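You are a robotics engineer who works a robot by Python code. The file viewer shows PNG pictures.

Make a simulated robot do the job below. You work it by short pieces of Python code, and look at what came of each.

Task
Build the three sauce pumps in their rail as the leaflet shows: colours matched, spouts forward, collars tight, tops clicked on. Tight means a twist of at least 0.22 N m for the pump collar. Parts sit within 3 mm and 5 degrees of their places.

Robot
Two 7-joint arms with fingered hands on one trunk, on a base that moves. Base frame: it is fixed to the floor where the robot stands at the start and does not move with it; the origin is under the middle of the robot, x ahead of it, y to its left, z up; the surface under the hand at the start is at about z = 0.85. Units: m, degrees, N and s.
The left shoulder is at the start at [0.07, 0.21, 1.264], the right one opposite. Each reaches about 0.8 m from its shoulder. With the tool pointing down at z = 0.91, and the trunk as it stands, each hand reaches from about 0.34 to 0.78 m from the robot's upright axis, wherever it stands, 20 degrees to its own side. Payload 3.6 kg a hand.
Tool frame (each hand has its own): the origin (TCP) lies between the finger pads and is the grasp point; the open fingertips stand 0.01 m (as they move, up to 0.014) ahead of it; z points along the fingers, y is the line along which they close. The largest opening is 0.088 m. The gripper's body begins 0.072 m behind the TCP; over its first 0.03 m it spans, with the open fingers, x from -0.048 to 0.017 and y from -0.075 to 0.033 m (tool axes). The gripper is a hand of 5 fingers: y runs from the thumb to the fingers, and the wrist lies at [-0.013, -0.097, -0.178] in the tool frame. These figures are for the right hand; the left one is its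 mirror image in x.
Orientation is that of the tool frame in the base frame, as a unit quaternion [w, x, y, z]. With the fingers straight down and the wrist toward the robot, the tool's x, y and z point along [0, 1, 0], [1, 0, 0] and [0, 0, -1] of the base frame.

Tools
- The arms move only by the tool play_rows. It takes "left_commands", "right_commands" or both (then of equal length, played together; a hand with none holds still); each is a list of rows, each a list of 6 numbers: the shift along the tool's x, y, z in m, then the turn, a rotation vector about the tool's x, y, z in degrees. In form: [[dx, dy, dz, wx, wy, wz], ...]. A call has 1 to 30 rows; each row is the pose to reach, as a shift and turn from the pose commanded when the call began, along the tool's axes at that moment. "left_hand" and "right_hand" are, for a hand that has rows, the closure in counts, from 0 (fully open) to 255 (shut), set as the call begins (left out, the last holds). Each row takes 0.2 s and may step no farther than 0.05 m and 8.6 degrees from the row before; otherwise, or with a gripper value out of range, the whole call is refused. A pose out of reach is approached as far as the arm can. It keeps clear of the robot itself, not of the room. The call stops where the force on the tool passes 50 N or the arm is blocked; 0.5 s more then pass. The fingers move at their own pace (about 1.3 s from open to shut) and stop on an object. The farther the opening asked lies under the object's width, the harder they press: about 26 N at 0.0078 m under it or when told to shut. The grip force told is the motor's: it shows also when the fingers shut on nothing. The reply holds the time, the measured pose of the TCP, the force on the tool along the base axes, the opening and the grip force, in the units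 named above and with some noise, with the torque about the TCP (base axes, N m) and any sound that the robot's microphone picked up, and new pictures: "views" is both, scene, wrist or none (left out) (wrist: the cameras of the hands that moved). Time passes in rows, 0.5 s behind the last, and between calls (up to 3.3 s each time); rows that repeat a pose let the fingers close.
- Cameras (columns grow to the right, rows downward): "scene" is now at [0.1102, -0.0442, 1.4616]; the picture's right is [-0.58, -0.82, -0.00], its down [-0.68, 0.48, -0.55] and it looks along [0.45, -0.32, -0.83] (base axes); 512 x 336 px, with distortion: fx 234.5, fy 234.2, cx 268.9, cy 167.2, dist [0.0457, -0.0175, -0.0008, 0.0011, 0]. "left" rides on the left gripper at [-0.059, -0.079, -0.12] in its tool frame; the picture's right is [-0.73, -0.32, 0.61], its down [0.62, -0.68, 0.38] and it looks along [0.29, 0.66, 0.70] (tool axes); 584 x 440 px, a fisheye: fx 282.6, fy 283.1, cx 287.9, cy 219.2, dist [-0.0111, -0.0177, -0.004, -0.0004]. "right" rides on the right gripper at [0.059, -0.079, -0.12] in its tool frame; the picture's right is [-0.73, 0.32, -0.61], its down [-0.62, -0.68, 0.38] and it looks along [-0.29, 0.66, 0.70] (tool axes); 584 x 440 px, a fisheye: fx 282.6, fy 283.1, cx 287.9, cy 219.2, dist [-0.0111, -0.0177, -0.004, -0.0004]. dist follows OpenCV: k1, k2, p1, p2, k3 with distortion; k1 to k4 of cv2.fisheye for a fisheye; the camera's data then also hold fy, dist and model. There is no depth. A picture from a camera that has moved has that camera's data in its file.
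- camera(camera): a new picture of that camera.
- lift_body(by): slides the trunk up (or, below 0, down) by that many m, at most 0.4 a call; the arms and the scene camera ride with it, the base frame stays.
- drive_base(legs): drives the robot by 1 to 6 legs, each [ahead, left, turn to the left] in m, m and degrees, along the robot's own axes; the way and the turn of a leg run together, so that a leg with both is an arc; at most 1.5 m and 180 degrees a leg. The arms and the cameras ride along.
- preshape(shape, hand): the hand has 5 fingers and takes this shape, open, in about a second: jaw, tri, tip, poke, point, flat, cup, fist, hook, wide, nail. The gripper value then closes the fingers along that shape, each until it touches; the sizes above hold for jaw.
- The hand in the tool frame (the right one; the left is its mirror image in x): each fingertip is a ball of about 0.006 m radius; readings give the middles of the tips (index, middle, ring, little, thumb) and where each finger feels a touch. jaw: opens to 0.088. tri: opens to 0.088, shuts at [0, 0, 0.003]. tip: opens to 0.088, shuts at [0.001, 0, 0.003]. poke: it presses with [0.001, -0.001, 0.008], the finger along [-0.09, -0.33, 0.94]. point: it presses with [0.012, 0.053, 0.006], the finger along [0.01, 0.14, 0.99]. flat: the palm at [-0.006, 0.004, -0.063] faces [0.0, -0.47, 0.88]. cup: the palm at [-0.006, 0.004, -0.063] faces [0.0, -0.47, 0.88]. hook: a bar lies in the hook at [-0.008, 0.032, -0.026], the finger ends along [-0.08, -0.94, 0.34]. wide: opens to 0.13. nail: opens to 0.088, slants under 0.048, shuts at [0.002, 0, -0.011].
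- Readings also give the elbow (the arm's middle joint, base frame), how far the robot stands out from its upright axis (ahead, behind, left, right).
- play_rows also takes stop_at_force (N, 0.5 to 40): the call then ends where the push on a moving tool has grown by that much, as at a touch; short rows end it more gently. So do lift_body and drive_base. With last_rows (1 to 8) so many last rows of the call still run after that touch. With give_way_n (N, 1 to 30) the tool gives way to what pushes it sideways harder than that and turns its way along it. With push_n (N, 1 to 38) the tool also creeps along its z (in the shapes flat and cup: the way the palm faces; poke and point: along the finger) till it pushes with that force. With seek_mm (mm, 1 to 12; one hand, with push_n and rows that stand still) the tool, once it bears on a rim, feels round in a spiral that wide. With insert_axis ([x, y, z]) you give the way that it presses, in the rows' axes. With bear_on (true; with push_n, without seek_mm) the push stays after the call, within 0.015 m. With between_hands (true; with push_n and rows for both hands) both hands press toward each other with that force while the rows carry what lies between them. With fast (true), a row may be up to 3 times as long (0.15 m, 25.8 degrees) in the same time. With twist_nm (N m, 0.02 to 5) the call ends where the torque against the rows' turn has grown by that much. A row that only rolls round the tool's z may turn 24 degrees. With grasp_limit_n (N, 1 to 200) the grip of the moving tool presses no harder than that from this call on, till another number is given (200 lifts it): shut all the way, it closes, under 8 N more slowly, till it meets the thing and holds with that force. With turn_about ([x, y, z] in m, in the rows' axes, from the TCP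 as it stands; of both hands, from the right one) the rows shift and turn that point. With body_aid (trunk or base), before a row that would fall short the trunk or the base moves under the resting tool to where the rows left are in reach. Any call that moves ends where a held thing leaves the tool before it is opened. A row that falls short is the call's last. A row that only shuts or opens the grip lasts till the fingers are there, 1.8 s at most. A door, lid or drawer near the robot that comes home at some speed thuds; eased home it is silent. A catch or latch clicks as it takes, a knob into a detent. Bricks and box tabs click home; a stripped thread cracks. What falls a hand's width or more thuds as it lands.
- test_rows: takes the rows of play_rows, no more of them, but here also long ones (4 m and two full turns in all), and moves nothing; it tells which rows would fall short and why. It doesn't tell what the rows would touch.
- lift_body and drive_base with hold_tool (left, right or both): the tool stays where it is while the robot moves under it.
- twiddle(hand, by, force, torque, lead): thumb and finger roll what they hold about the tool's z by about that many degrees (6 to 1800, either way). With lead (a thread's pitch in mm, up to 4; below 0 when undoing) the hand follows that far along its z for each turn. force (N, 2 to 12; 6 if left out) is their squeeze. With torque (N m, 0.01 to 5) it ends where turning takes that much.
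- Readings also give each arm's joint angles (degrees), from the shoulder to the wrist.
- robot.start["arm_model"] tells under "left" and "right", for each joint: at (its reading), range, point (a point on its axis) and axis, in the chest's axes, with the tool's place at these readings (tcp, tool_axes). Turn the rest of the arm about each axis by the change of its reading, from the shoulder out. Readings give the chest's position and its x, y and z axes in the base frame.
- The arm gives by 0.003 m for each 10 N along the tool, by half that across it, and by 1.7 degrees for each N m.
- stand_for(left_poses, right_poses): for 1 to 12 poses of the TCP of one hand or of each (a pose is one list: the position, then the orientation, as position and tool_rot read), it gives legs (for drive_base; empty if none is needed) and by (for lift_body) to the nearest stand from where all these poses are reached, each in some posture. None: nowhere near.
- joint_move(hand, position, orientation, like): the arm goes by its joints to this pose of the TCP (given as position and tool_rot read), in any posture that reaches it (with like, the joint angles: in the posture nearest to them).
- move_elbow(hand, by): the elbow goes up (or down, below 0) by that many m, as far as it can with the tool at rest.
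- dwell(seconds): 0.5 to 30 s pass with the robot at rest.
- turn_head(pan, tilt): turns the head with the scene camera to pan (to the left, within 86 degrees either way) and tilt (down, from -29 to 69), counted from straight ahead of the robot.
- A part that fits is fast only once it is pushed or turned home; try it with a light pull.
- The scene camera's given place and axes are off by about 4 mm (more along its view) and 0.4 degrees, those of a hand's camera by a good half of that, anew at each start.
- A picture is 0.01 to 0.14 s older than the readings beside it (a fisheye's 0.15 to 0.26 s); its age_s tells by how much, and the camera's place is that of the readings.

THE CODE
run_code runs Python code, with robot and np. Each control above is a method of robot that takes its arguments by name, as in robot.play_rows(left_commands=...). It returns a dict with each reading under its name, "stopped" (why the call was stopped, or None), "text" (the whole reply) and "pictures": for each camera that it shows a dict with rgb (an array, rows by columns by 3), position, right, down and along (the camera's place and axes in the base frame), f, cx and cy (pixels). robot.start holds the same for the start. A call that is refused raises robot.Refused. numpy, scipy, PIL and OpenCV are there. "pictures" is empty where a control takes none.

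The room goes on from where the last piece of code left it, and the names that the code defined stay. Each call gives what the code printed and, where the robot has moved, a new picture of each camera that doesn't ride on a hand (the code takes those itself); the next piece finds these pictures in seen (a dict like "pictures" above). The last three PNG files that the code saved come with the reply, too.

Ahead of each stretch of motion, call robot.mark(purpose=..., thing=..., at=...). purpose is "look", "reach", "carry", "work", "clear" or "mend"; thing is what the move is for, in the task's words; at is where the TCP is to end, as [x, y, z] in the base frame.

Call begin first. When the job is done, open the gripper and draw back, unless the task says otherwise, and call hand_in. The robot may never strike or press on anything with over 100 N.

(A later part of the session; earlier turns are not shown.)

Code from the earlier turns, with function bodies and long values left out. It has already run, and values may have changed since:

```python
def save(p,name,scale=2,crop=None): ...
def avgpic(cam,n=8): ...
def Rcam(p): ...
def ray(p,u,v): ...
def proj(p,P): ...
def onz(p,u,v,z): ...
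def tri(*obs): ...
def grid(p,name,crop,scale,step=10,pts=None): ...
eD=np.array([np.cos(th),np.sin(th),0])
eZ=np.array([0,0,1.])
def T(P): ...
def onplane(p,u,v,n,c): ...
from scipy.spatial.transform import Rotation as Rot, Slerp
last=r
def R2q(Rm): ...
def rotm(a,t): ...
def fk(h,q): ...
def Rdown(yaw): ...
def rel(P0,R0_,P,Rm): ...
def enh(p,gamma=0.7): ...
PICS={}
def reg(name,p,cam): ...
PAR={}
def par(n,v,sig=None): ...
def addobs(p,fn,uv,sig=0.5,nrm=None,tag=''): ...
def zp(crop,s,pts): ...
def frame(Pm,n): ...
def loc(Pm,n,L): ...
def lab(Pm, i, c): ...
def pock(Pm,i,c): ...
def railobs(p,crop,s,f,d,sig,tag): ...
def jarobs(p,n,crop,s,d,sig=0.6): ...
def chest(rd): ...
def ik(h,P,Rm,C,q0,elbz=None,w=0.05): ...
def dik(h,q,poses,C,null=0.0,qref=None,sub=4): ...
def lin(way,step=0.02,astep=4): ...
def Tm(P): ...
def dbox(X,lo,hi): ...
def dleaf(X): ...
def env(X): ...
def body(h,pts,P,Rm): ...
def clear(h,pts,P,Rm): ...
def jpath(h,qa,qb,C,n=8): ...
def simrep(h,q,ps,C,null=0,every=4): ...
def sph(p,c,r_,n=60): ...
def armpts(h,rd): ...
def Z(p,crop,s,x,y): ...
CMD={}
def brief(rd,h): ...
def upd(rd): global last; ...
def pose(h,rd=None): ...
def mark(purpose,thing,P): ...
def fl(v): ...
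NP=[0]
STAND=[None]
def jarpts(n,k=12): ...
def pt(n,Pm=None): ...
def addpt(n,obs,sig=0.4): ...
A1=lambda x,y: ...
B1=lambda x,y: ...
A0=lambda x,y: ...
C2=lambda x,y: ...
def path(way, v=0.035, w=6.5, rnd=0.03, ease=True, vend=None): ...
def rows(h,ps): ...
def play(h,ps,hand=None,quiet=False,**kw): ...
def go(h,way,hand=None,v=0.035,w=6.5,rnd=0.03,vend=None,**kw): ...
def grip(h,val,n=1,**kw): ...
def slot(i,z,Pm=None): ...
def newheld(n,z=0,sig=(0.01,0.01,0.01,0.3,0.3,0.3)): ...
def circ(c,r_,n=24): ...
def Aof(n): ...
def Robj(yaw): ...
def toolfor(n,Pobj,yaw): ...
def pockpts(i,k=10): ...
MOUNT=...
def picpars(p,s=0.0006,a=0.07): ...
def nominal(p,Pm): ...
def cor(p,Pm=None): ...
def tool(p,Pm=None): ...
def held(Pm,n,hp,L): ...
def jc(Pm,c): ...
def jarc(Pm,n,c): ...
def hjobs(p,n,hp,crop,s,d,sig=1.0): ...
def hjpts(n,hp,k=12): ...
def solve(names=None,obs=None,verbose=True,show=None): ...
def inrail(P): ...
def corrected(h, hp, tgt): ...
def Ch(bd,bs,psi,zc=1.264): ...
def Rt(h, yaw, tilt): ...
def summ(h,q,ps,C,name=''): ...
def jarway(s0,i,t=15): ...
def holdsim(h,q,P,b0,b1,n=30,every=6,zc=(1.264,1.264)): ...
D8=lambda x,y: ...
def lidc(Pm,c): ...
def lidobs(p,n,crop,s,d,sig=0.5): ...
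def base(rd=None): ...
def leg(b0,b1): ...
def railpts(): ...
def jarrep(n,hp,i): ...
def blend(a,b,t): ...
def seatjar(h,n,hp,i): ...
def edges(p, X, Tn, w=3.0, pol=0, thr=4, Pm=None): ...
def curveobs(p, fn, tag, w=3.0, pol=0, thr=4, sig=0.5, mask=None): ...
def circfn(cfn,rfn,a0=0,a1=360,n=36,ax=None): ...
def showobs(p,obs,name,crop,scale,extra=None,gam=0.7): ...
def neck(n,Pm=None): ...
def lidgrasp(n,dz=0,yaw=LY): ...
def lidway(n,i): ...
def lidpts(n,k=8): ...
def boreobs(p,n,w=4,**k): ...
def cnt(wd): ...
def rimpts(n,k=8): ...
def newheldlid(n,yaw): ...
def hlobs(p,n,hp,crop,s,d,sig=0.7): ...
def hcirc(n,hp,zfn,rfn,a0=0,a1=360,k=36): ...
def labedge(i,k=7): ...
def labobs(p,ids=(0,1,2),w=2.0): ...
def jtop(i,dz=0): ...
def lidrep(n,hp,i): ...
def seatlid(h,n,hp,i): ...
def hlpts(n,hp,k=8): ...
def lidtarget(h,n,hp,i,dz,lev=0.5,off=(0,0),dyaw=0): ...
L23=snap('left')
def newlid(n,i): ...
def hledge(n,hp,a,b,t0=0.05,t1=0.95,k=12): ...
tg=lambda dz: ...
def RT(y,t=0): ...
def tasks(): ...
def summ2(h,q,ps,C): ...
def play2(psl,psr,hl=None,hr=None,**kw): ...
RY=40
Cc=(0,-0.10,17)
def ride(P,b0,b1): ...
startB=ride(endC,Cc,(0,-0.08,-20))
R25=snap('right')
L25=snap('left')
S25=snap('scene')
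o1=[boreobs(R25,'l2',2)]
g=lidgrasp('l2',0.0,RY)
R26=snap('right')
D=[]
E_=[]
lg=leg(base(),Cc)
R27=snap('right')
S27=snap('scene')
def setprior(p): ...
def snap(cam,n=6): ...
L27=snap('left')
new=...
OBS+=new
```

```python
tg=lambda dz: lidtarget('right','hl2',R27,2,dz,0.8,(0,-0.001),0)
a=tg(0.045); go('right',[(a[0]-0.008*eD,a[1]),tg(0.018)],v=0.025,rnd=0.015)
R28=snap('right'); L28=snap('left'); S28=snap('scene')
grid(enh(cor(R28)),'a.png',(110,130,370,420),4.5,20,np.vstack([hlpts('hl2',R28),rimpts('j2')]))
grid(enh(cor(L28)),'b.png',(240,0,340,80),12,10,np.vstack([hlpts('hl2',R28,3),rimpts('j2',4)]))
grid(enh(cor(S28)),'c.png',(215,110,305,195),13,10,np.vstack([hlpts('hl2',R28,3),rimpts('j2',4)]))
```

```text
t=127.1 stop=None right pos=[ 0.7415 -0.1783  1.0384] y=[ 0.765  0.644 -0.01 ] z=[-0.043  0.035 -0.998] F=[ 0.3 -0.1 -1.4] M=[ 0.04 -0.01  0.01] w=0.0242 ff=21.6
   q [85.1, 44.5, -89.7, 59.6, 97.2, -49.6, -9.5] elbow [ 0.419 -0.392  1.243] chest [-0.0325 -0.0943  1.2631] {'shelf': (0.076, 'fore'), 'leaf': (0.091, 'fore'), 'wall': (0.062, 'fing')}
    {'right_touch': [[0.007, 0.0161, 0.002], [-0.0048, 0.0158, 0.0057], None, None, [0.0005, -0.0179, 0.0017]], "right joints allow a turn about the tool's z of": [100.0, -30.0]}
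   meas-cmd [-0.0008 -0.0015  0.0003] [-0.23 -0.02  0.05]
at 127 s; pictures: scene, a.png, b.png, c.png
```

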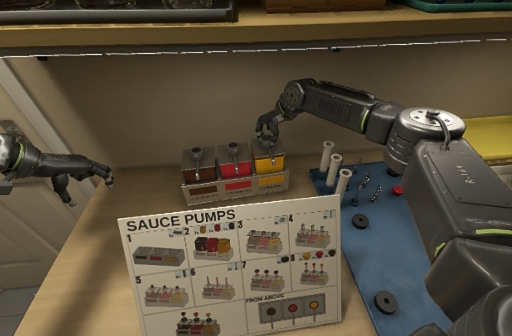

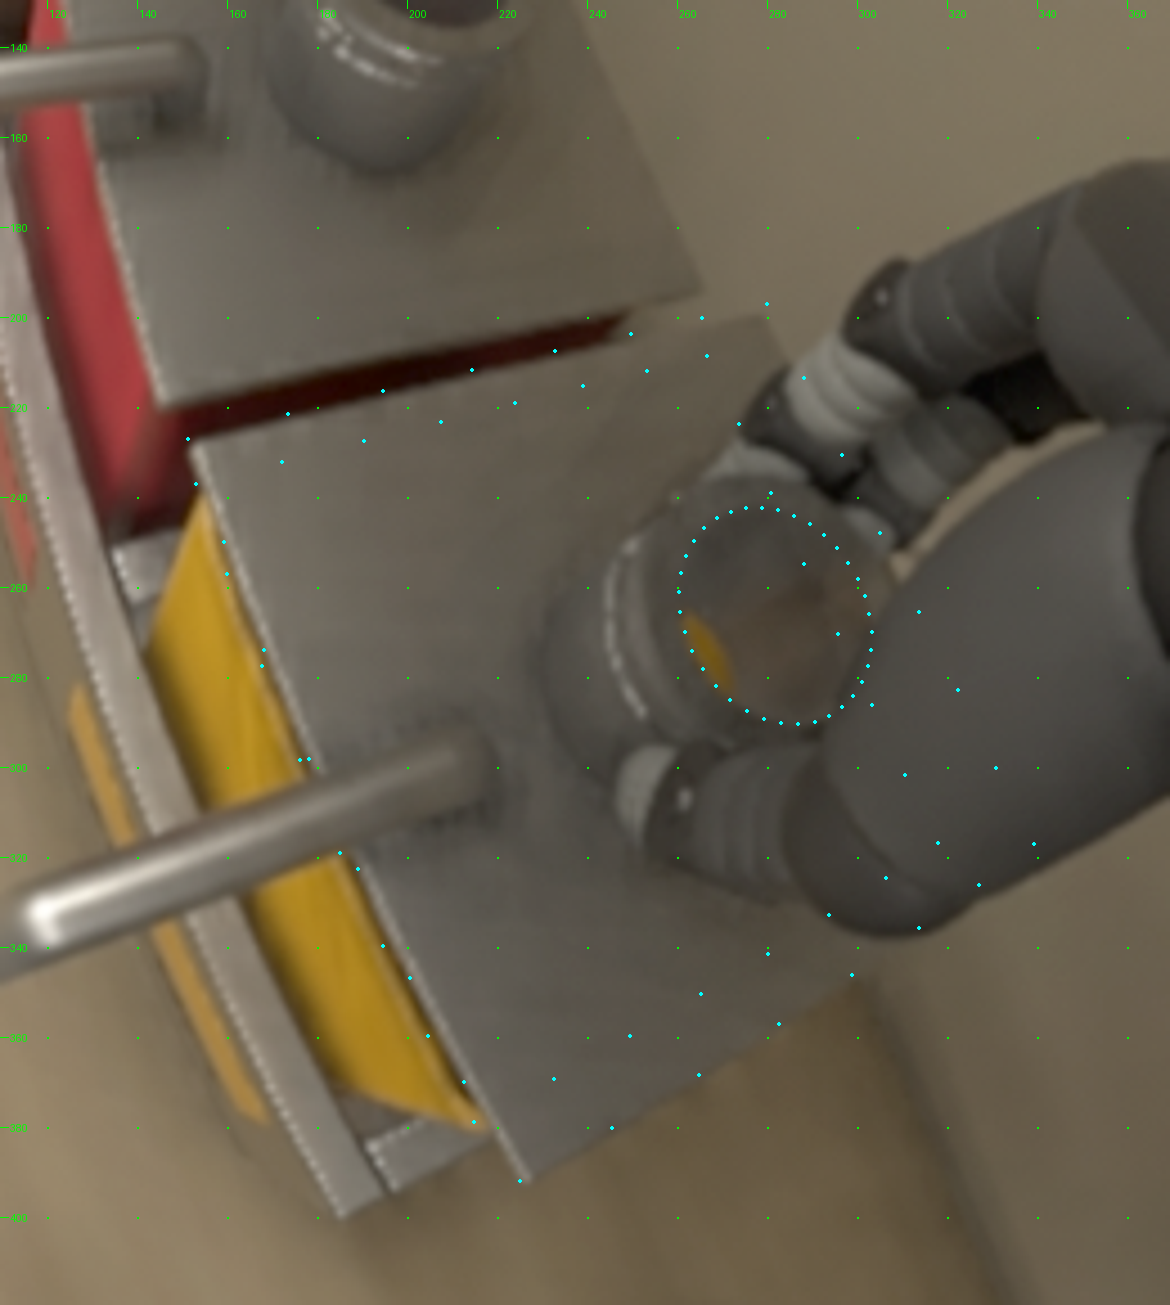

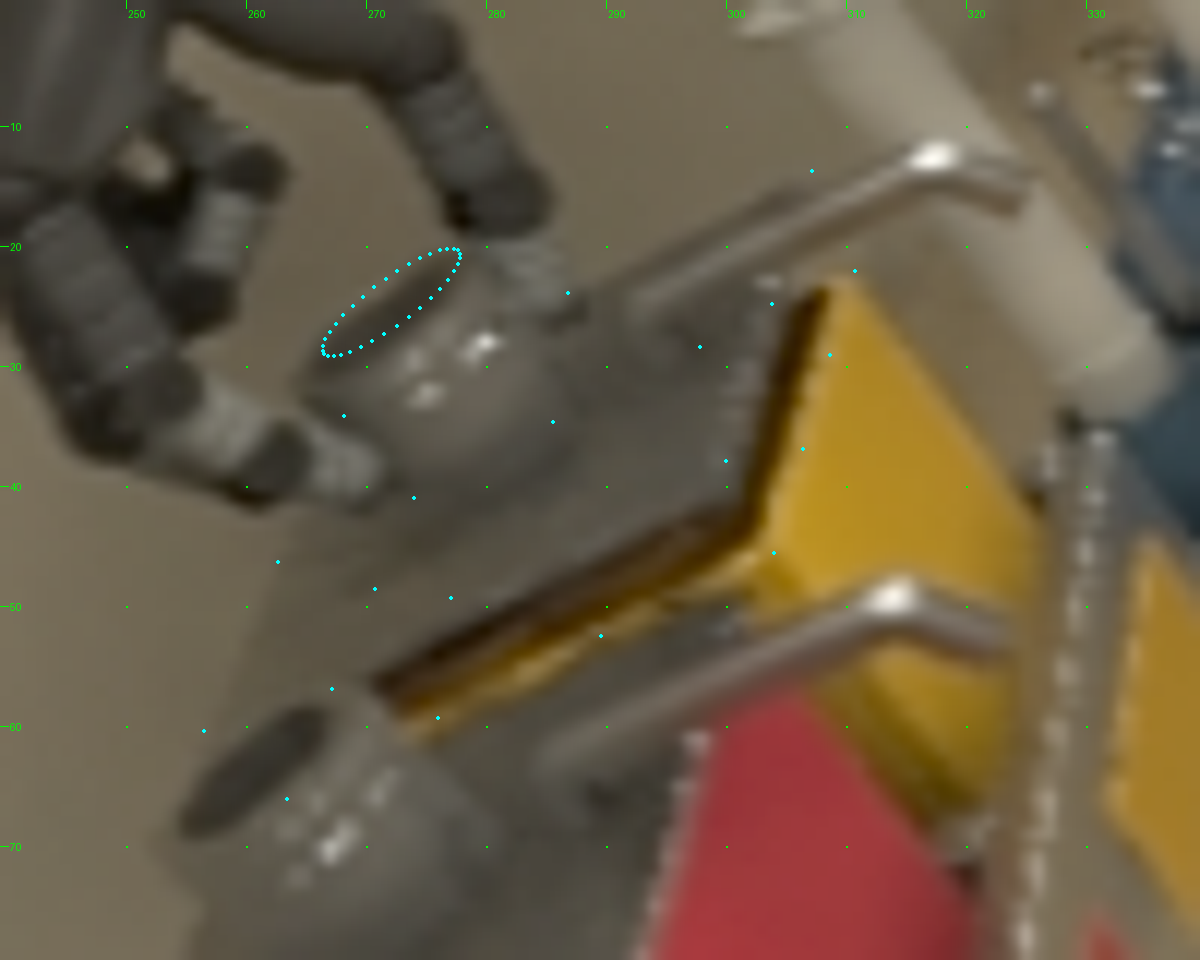

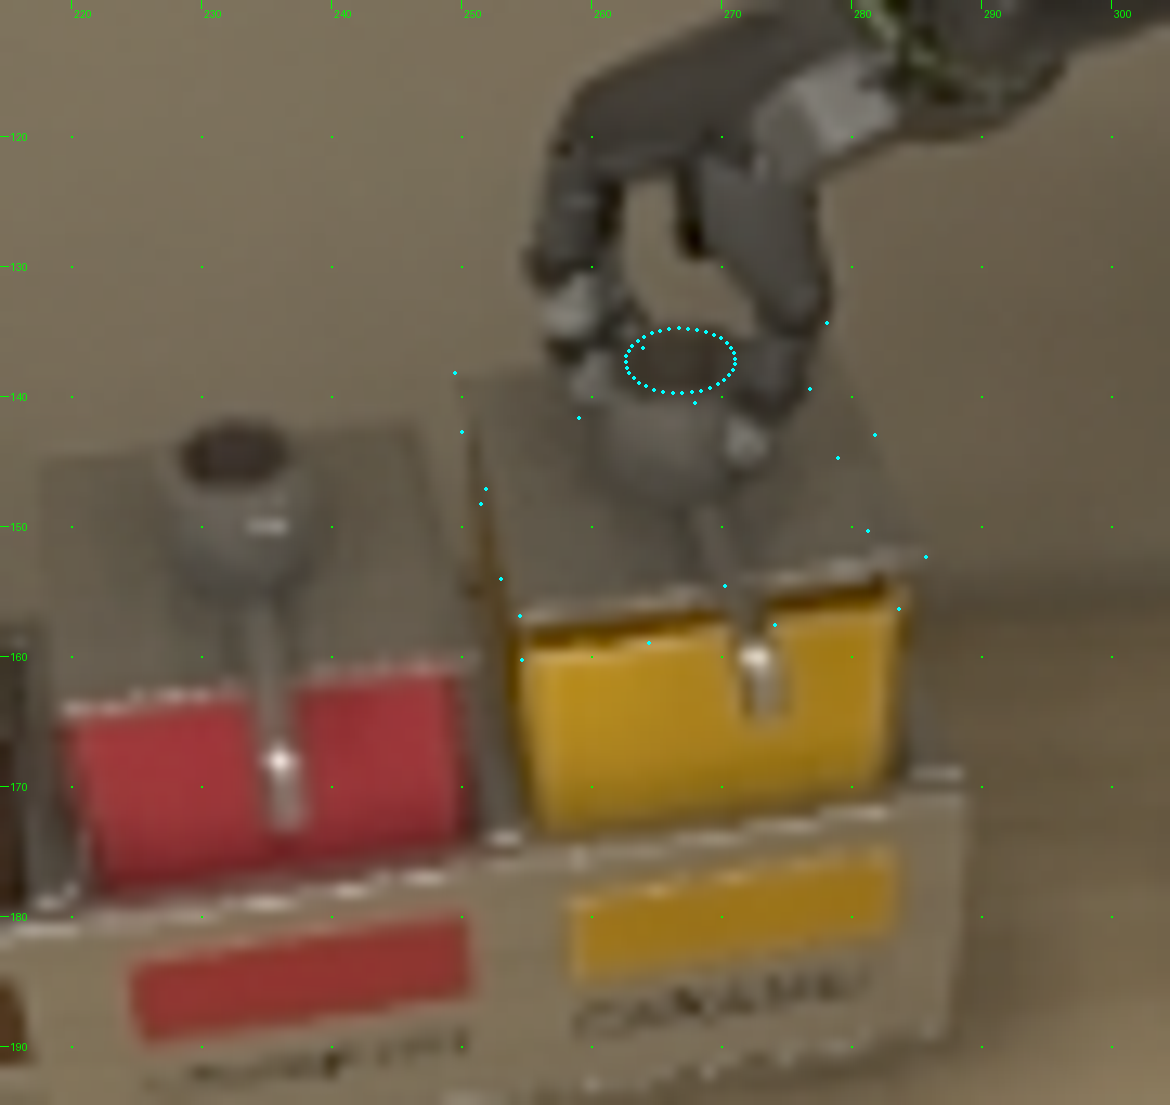

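```python
newheldlid('hl2b',RY)
OBS+=[hlobs(R28,'hl2b',R28,(110,130),4.5,dict(FL=(190,447),FR=(524,1186),BL=(765,313))),hlobs(R28,'hl2b',R28,(110,130),4.5,dict(N=(775,617)),1.5),hlobs(L28,'hl2b',R28,(240,0),12,dict(N=(385,298)),0.5),hlobs(S28,'hl2b',R28,(215,110),13,dict(N=(678,360)),0.5)]
lidobs(R28,'m1',(110,130),4.5,dict(FR=(160,410),BR=(705,291)),0.7); jarobs(R28,'j2',(110,130),4.5,dict(tFR=(478,1133)),1.2)
railobs(R28,(110,130),4.5,pock,{'2FR':(366,1143),'2FL':(133,606),'1FR':(112,549)},0.8,'pock')
OBS+=labobs(S28)+labobs(L28,(0,1))+[boreobs(L28,'m0',2.5),boreobs(L28,'m1',2)]
solve(show=['hl2b','j2']); lidrep('hl2b',R28,2); print(inrail(jtop(2))+[0,PAR['rail.p'],0])
tg=lambda dz: lidtarget('right','hl2b',R28,2,dz,0.8,(0,-0.0005),0)
play('right',[tg(0.013)]+[tg(z) for z in np.arange(0.010,-0.0041,-0.0035)],stop_at_force=4)
R29=snap('right'); L29=snap('left'); S29=snap('scene'); lidrep('hl2b',R29,2)
grid(enh(cor(R29)),'a.png',(110,130,370,420),4.5,20,hlpts('hl2b',R29))
grid(enh(cor(L29)),'b.png',(240,0,340,80),12,10); grid(enh(cor(S29)),'c.png',(175,110,305,205),10,10)
```

```text
R0:cyl1=0.53 R_11:pock=1.04 R_6:lab=0.75 R0:l2=1.10 R_1:l2=1.16 L_38:l0=0.78 S_42:hl1=0.96 L_44:pock=1.21 S_59:lab0=0.54 S_59:lab1=0.52 S_59:lab2=0.92 L_60:lab2=1.08
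j2.d=0.7407(0.6); j2.s=-0.1754(0.5); j2.a=0.0745(4.0); j2.z0=0.8633(0.9); hl2b.x=0.0000(0.5); hl2b.y=-0.0013(0.5); hl2b.z=0.0184(1.1); hl2b.wx=-0.0279(9.7); hl2b.wy=-0.0830(19.7); hl2b.wz=0.6276(6.0)
lid centre vs jar top [-0.0003 -0.0019  0.0178] yaw vs jar -0.17 up [-0.0117  0.031   0.9995]
[[0.0004 0.003  1.0022]]
t=128.6 stop=stopped in row 5 (right hand): the force on the tool changed by as much as was asked; the commanded pose now lies on the row's line, as far along as the tool got right pos=[ 0.7433 -0.1744  1.029 ] y=[0.764 0.645 0.002] z=[-0.049  0.061 -0.997] F=[-0.8 -0.4  0.4] M=[ 0.08 -0.11  0.  ] w=0.0241 ff=21.8
   q [83.3, 43.9, -88.2, 57.9, 98.6, -48.8, -11.3] elbow [ 0.419 -0.385  1.236] chest [-0.0326 -0.0943  1.263 ] {'shelf': (0.084, 'fore'), 'leaf': (0.084, 'fore'), 'wall': (0.06, 'fing')}
    {'right_touch': [[0.0083, 0.0159, 0.0023], [-0.0055, 0.0139, 0.0042], None, None, [0.0008, -0.018, 0.002]], "right joints allow a turn about the tool's z of": [100.0, -30.0], 'stopped in row 5 (right hand)': "the force on the tool changed by as much as was asked; the commanded pose now lies on the row's line, as far along as the tool got"}
   meas-cmd [0. 0. 0.] [0. 0. 0.]
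lid centre vs jar top [0.0009 0.0015 0.0084] yaw vs jar -0.11 up [-0.0057  0.0046  1.    ]
at 129 s; pictures: scene, a.png, b.png, c.png
```

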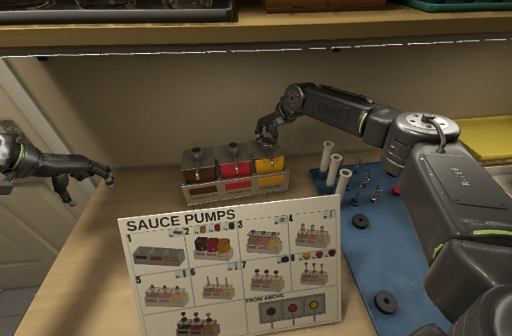

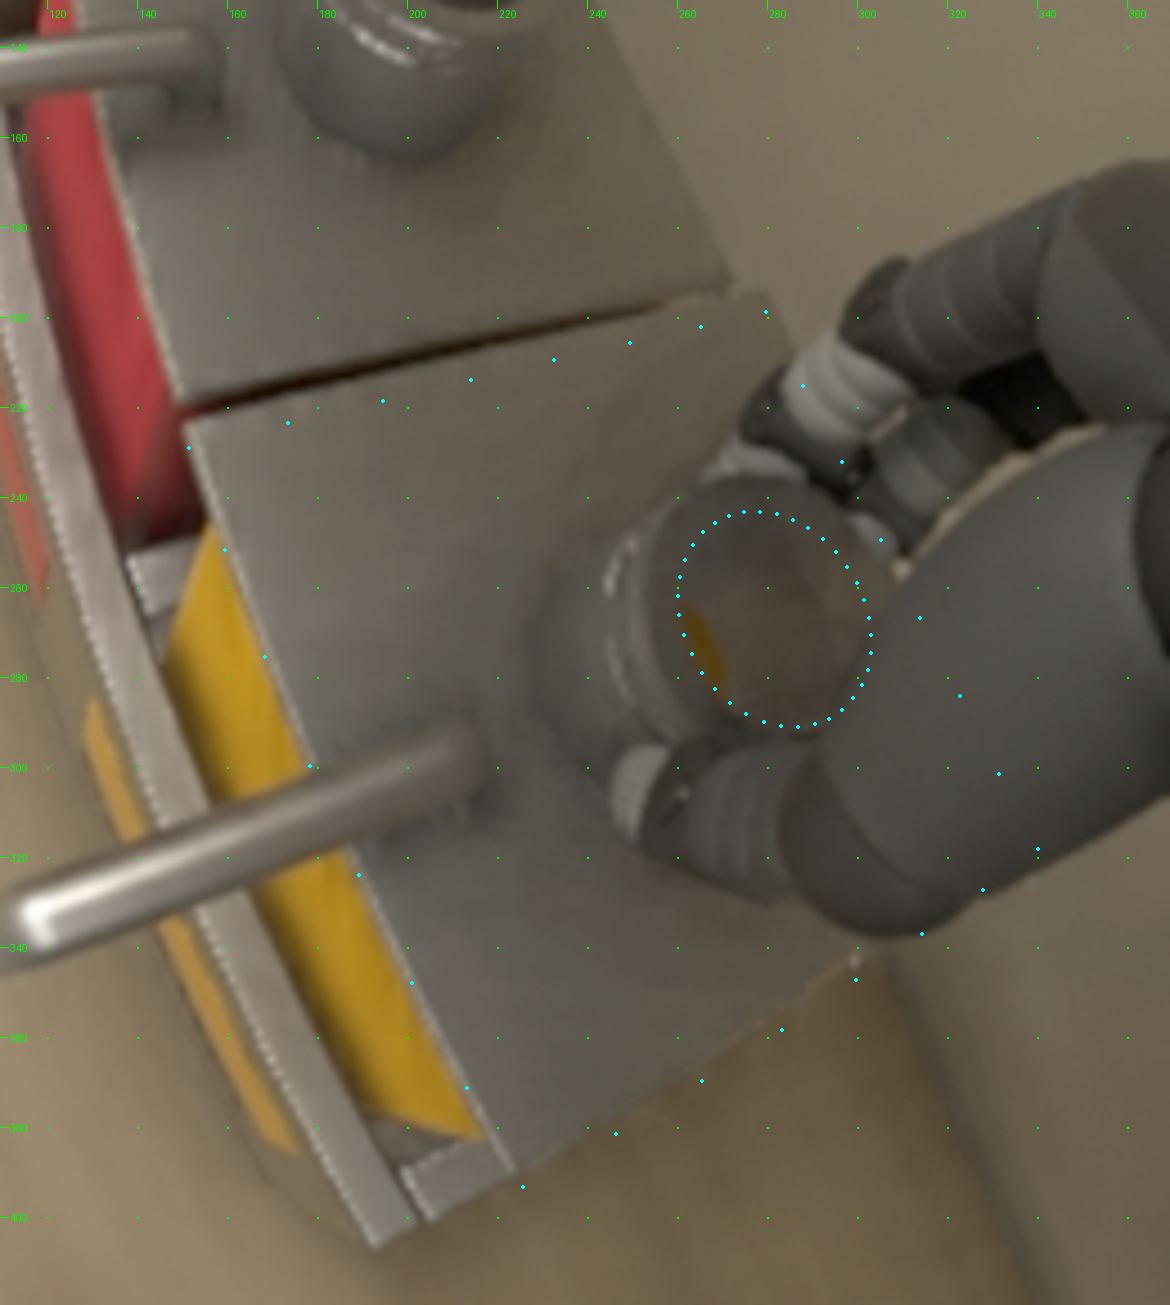

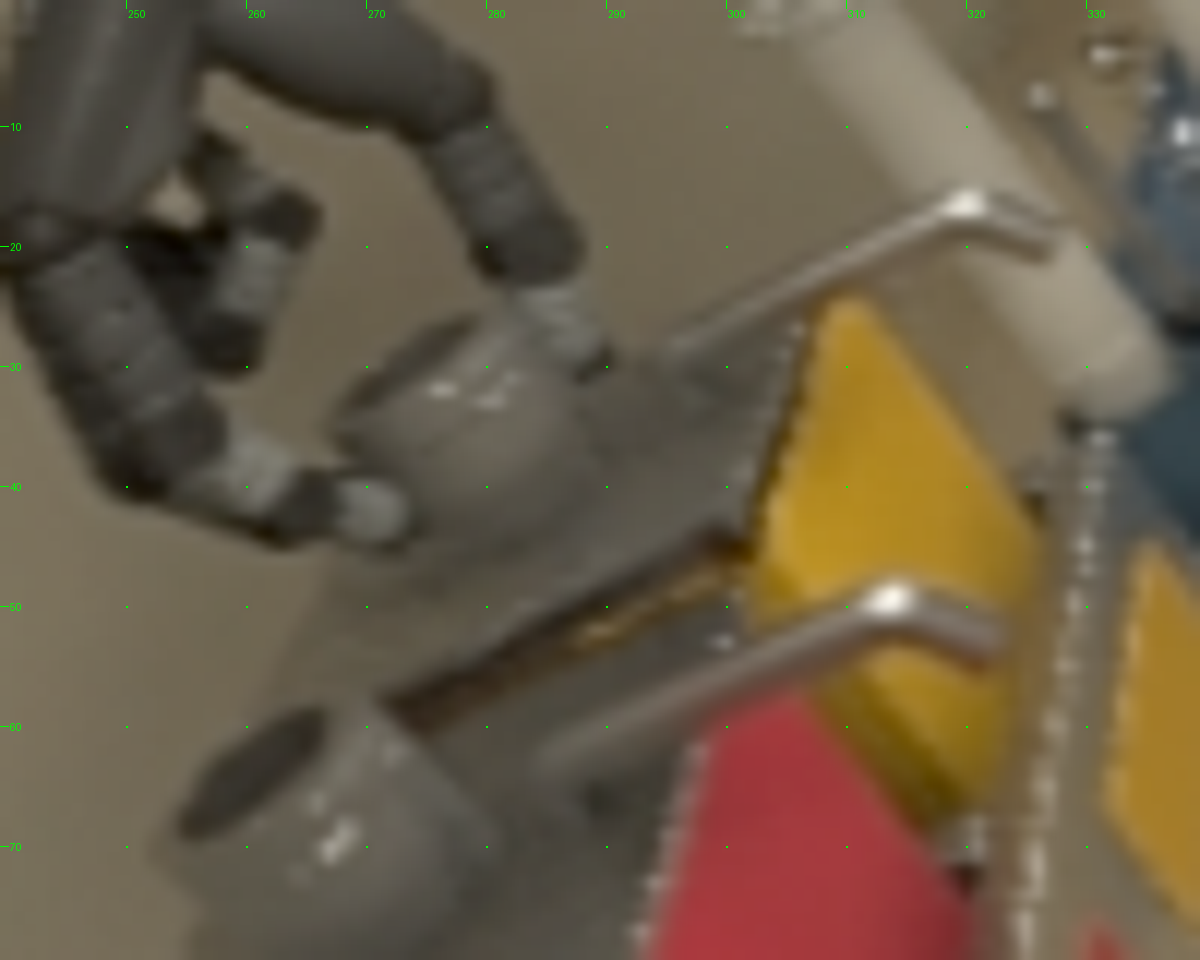

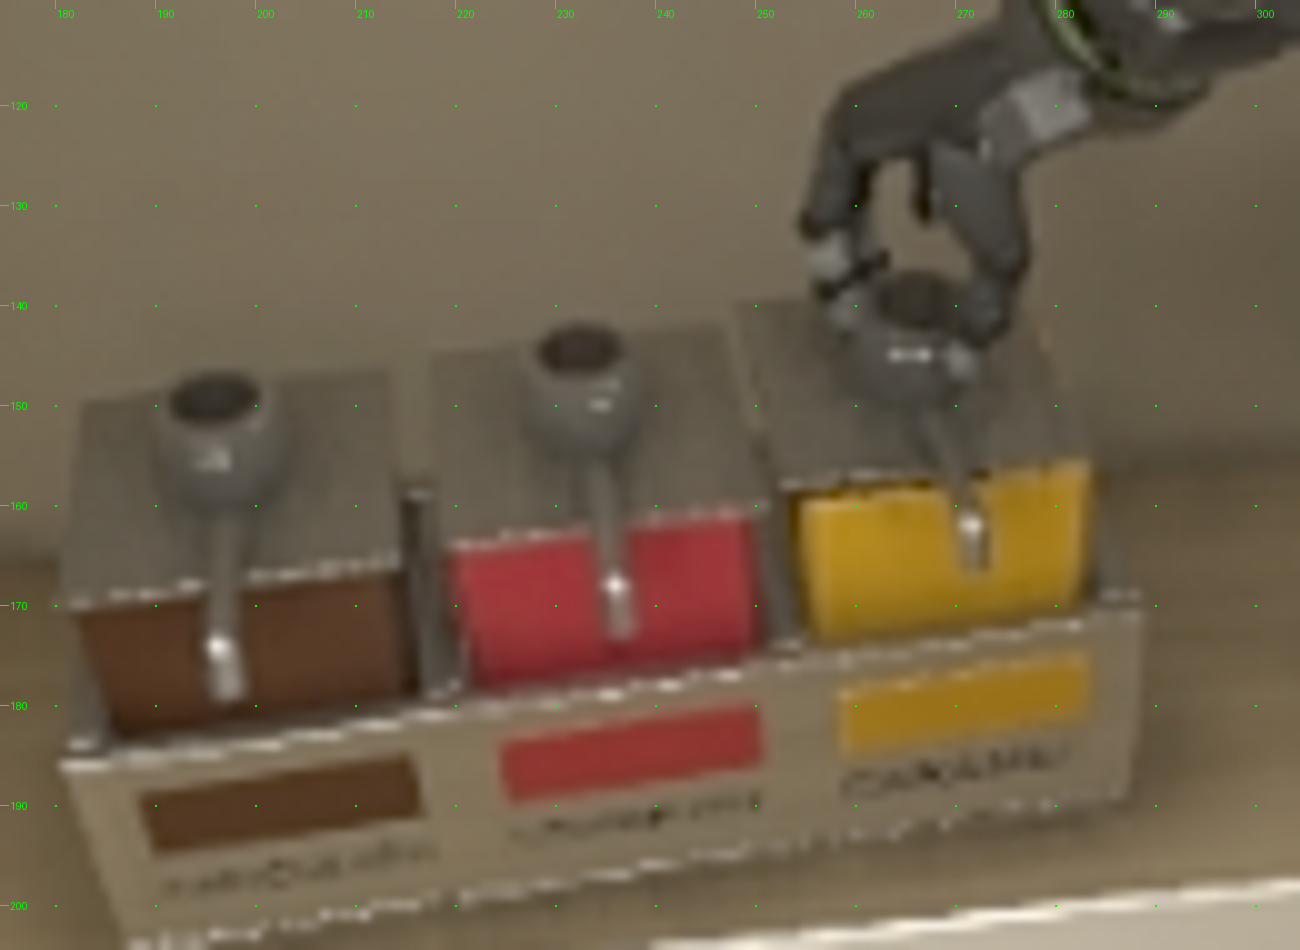

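```python
import inspect
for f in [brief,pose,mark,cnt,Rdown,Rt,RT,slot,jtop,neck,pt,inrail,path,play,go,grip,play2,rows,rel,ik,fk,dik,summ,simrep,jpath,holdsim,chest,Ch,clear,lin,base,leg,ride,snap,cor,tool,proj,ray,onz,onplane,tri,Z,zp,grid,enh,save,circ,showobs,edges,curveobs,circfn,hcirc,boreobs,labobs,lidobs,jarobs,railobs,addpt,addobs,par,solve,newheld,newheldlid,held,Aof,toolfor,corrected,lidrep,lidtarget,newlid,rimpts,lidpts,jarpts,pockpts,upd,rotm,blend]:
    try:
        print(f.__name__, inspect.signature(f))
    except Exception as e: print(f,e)
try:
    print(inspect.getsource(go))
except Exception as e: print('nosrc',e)
print(pose('right')); print(CMD)
print(list(PAR.keys()))
```

```text
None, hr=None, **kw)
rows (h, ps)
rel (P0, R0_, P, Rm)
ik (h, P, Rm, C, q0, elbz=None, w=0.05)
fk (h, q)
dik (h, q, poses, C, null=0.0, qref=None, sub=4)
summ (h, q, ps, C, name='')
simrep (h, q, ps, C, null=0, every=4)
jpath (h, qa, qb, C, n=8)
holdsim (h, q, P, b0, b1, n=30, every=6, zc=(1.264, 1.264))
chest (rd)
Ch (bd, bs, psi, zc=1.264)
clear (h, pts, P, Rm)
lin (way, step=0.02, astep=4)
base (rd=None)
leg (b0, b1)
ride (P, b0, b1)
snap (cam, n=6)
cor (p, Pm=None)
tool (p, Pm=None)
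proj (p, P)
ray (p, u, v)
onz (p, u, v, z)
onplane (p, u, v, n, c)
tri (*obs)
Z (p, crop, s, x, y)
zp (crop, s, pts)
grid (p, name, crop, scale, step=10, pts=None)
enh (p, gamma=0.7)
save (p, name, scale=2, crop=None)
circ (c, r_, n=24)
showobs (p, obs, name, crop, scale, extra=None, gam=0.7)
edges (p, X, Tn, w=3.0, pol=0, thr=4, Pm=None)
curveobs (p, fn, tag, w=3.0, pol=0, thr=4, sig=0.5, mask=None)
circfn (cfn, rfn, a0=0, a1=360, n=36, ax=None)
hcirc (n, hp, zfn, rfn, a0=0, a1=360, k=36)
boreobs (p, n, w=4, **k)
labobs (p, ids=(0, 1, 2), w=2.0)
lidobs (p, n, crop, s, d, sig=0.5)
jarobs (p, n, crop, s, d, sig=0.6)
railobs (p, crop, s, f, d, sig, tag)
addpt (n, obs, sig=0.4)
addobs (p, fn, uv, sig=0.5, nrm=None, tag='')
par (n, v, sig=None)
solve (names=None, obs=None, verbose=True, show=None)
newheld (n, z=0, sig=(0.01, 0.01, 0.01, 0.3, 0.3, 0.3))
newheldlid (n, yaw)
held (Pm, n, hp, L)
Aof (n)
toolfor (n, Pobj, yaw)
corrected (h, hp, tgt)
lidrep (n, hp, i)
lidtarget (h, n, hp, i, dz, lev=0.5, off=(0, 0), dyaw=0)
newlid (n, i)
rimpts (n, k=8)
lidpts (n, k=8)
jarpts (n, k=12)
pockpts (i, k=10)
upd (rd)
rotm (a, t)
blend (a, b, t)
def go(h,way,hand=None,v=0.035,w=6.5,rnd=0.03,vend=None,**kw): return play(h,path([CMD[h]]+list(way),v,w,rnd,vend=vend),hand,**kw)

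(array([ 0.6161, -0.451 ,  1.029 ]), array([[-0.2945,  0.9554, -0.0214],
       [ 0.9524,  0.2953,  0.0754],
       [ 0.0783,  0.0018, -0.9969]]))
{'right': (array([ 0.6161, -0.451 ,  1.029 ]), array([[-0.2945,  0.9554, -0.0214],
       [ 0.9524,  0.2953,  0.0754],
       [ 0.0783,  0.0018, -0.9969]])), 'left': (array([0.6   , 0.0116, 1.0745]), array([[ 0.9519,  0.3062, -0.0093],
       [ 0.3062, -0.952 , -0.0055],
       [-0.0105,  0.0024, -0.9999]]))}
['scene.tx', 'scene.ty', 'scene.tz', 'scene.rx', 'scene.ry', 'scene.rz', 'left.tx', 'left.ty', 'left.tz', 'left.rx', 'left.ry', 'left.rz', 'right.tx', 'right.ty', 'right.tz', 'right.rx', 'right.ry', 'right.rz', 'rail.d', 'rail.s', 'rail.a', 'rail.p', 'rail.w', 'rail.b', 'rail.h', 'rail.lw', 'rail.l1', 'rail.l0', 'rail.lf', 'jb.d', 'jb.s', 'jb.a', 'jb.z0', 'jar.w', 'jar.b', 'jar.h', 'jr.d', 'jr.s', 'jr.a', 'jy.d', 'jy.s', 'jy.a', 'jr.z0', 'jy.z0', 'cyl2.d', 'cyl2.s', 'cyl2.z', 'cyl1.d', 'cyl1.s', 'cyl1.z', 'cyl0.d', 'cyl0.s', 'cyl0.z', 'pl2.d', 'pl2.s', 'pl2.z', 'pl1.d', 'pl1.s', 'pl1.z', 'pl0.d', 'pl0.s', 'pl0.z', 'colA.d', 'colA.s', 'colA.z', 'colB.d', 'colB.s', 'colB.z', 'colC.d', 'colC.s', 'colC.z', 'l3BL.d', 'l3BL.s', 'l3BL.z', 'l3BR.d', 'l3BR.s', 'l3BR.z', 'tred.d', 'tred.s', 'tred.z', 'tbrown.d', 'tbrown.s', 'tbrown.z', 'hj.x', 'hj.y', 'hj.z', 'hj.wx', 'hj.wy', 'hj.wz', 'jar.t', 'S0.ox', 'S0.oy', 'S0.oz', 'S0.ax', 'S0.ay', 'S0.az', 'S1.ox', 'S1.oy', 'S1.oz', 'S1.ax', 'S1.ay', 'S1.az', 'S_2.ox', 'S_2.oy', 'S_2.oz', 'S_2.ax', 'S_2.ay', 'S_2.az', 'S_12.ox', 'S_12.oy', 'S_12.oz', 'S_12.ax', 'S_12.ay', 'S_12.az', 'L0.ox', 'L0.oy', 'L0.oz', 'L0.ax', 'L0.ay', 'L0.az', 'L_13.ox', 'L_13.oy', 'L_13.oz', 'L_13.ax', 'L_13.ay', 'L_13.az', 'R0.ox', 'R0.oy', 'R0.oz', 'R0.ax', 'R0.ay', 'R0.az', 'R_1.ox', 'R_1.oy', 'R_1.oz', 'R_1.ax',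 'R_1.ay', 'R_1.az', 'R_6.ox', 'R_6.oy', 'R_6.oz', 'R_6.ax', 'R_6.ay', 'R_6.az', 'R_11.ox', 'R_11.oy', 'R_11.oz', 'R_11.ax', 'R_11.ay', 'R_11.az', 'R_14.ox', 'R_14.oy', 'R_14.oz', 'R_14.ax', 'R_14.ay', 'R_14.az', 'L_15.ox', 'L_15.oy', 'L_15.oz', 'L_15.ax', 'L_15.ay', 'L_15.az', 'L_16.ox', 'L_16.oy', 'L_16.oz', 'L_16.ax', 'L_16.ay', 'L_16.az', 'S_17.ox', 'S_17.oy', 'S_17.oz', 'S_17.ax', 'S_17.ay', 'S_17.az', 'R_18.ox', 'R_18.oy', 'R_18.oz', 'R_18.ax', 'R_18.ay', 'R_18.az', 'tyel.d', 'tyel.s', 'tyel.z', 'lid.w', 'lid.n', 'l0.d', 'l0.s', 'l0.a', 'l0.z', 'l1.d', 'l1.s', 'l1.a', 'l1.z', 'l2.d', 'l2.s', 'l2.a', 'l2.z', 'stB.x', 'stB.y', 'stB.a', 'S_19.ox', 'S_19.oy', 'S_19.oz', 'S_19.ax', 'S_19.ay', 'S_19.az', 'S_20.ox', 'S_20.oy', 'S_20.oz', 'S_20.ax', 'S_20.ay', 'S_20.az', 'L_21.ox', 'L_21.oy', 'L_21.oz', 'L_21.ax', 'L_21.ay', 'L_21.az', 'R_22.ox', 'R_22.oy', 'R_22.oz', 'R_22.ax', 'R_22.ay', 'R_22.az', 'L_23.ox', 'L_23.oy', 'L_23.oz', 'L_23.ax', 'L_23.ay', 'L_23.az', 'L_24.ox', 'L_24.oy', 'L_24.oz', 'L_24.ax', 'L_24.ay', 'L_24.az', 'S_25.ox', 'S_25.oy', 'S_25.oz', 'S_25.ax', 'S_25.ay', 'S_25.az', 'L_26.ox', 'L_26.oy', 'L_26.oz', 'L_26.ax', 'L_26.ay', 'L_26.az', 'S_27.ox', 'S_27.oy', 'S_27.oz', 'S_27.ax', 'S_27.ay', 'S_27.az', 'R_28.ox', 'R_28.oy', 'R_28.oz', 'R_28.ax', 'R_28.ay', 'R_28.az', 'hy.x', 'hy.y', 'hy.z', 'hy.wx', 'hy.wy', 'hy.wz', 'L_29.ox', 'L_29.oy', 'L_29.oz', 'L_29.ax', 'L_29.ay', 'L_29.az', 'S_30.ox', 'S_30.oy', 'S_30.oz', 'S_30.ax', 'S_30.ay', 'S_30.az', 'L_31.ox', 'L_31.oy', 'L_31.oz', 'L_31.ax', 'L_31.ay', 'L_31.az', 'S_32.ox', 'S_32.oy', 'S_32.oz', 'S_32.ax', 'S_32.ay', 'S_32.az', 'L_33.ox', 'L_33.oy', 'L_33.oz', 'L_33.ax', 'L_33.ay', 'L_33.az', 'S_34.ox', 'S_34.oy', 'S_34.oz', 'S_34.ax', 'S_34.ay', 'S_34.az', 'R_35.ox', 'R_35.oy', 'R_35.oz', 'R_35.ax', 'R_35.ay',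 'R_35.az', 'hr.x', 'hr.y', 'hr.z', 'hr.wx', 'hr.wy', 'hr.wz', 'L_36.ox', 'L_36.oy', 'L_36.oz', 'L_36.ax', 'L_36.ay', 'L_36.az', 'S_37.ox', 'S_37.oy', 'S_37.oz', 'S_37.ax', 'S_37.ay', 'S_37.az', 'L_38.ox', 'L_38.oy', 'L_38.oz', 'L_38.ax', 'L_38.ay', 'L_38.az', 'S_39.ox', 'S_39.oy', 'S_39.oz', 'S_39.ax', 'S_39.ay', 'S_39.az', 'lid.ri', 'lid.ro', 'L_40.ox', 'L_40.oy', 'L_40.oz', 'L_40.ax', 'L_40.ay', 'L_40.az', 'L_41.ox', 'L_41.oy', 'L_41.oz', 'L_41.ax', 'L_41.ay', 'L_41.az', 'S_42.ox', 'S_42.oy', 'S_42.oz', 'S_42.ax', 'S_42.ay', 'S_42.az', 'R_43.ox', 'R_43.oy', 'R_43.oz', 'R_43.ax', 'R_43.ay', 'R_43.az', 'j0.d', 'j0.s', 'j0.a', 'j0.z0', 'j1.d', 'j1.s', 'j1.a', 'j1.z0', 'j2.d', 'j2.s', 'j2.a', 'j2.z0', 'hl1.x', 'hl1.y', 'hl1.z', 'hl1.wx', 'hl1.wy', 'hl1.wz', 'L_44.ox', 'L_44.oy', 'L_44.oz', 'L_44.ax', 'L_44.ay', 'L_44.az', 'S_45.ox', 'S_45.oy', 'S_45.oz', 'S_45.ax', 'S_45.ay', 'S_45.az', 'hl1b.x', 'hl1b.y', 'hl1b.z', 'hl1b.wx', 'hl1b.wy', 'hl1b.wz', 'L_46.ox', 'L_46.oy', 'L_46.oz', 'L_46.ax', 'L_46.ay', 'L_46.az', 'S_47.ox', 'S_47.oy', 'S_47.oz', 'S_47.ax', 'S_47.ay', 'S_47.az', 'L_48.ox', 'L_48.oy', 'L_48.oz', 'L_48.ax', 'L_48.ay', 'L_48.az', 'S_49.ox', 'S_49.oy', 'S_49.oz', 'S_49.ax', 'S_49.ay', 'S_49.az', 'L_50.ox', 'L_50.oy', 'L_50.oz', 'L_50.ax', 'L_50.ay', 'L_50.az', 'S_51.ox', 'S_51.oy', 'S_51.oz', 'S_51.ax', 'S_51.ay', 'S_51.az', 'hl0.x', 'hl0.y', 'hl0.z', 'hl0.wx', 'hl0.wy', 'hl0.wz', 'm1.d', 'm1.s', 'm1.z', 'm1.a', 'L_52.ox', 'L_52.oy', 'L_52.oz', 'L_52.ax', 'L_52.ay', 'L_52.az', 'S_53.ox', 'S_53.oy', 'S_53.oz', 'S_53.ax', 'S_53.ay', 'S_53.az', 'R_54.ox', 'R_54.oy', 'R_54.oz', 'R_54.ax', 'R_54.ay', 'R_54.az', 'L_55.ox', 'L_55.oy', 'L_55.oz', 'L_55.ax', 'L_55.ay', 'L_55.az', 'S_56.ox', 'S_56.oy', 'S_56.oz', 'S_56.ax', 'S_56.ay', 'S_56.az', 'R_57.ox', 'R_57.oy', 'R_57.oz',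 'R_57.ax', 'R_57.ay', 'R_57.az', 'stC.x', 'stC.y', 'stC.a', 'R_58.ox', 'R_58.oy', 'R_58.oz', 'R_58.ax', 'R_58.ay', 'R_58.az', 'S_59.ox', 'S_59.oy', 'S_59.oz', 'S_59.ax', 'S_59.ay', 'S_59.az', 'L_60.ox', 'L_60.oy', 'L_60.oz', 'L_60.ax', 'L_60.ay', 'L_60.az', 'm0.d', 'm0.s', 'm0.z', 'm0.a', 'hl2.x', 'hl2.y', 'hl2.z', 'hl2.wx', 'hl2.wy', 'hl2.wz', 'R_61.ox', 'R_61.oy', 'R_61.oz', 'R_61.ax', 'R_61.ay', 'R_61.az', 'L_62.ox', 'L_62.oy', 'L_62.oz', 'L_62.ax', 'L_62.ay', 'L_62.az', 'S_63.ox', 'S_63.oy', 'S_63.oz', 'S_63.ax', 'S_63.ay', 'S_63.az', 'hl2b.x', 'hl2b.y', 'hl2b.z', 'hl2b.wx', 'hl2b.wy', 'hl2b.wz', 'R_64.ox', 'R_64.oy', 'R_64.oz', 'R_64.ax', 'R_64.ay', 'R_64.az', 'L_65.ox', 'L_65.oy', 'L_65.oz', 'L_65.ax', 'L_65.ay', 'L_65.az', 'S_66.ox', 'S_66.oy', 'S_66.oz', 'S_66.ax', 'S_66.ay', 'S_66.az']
at 129 s; pictures: none, as the robot has not moved
```

```python
save(R29,'a.png',2); save(L29,'b.png',2); save(S29,'c.png',2)
```

```text
at 129 s; pictures: a.png, b.png, c.png
```

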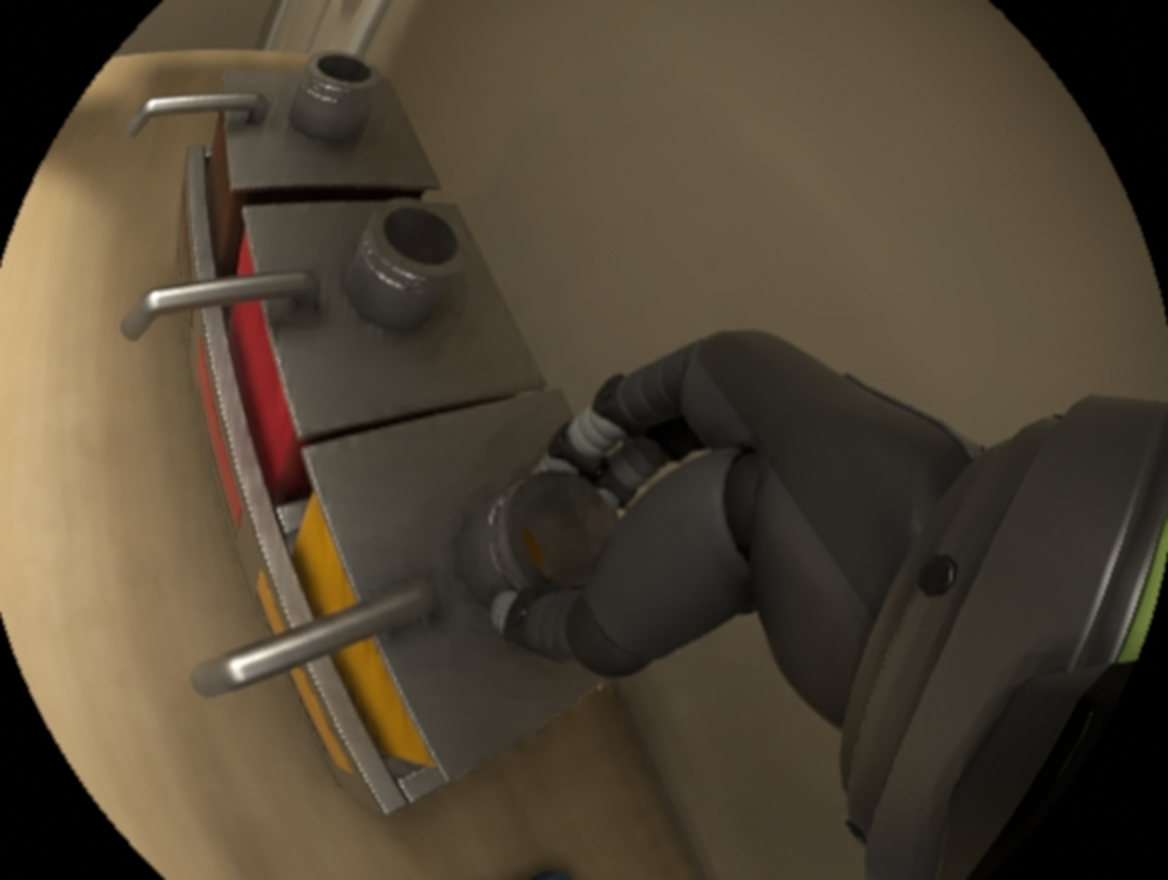

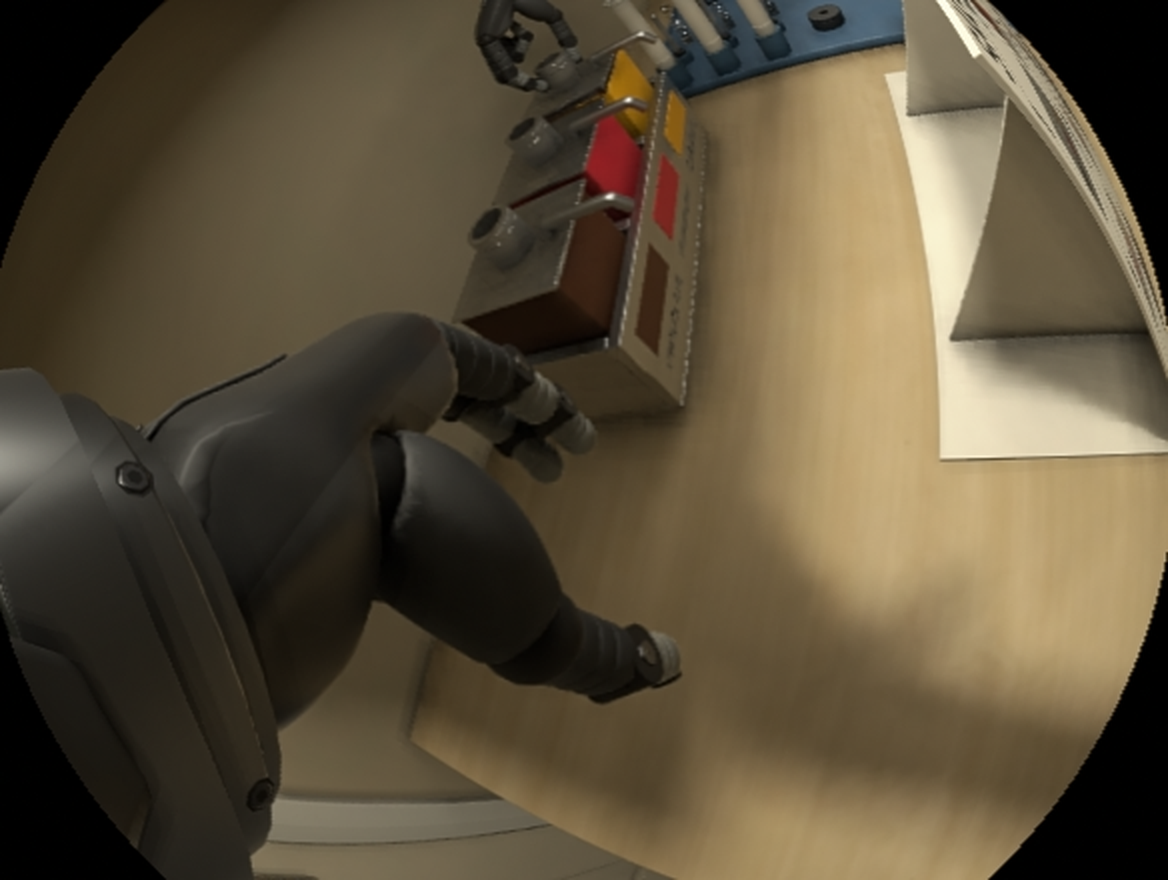

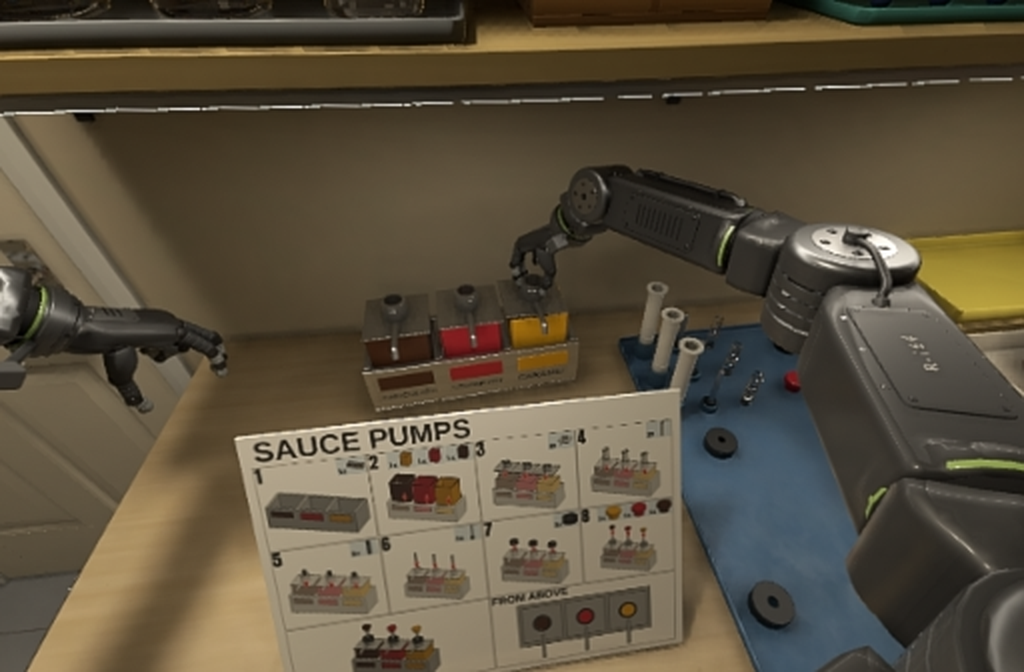

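```python
o,ff,ll=frame(PAR,'rail')
P,Rm=CMD['right']
P1=P-0.0030*ll-0.001*ff
mark('mend','lid for the yellow jar',P1-0.006*eZ)
ps=[(P+(P1-P)*0.5+0.001*eZ,Rm),(P1+0.0005*eZ,Rm),(P1,Rm)]+[(P1-k*0.002*eZ,Rm) for k in (1,2,3,4)]
rd=play('right',ps,stop_at_force=5)
R30=snap('right'); L30=snap('left'); S30=snap('scene')
save(R30,'a.png',3,(60,130,400,430)); save(L30,'b.png',6,(220,0,370,130)); save(S30,'c.png',6,(170,110,310,210))
```

```text
t=130.5 stop=stopped in row 7 (right hand): the force on the tool changed by as much as was asked; the commanded pose now lies on the row's line, as far along as the tool got right pos=[ 0.742  -0.1775  1.0292] y=[0.765 0.644 0.008] z=[-0.046  0.066 -0.997] F=[-0.6  0.3 -0.4] M=[ 0.09 -0.06  0.01] w=0.0245 ff=22.0
   q [82.8, 44.6, -87.8, 58.6, 98.5, -48.4, -11.5] elbow [ 0.418 -0.391  1.231] chest [-0.0332 -0.0941  1.263 ] {'shelf': (0.086, 'fore'), 'leaf': (0.084, 'fore'), 'wall': (0.062, 'fing')}
    {'right_touch': [[0.0068, 0.0161, 0.0025], [-0.0056, 0.0135, 0.0053], None, None, [0.0011, -0.018, 0.0017]], "right joints allow a turn about the tool's z of": [100.0, -30.0], 'stopped in row 7 (right hand)': "the force on the tool changed by as much as was asked; the commanded pose now lies on the row's line, as far along as the tool got"}
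   meas-cmd [0. 0. 0.] [0. 0. 0.]
at 130 s; pictures: scene, a.png, b.png, c.png
```

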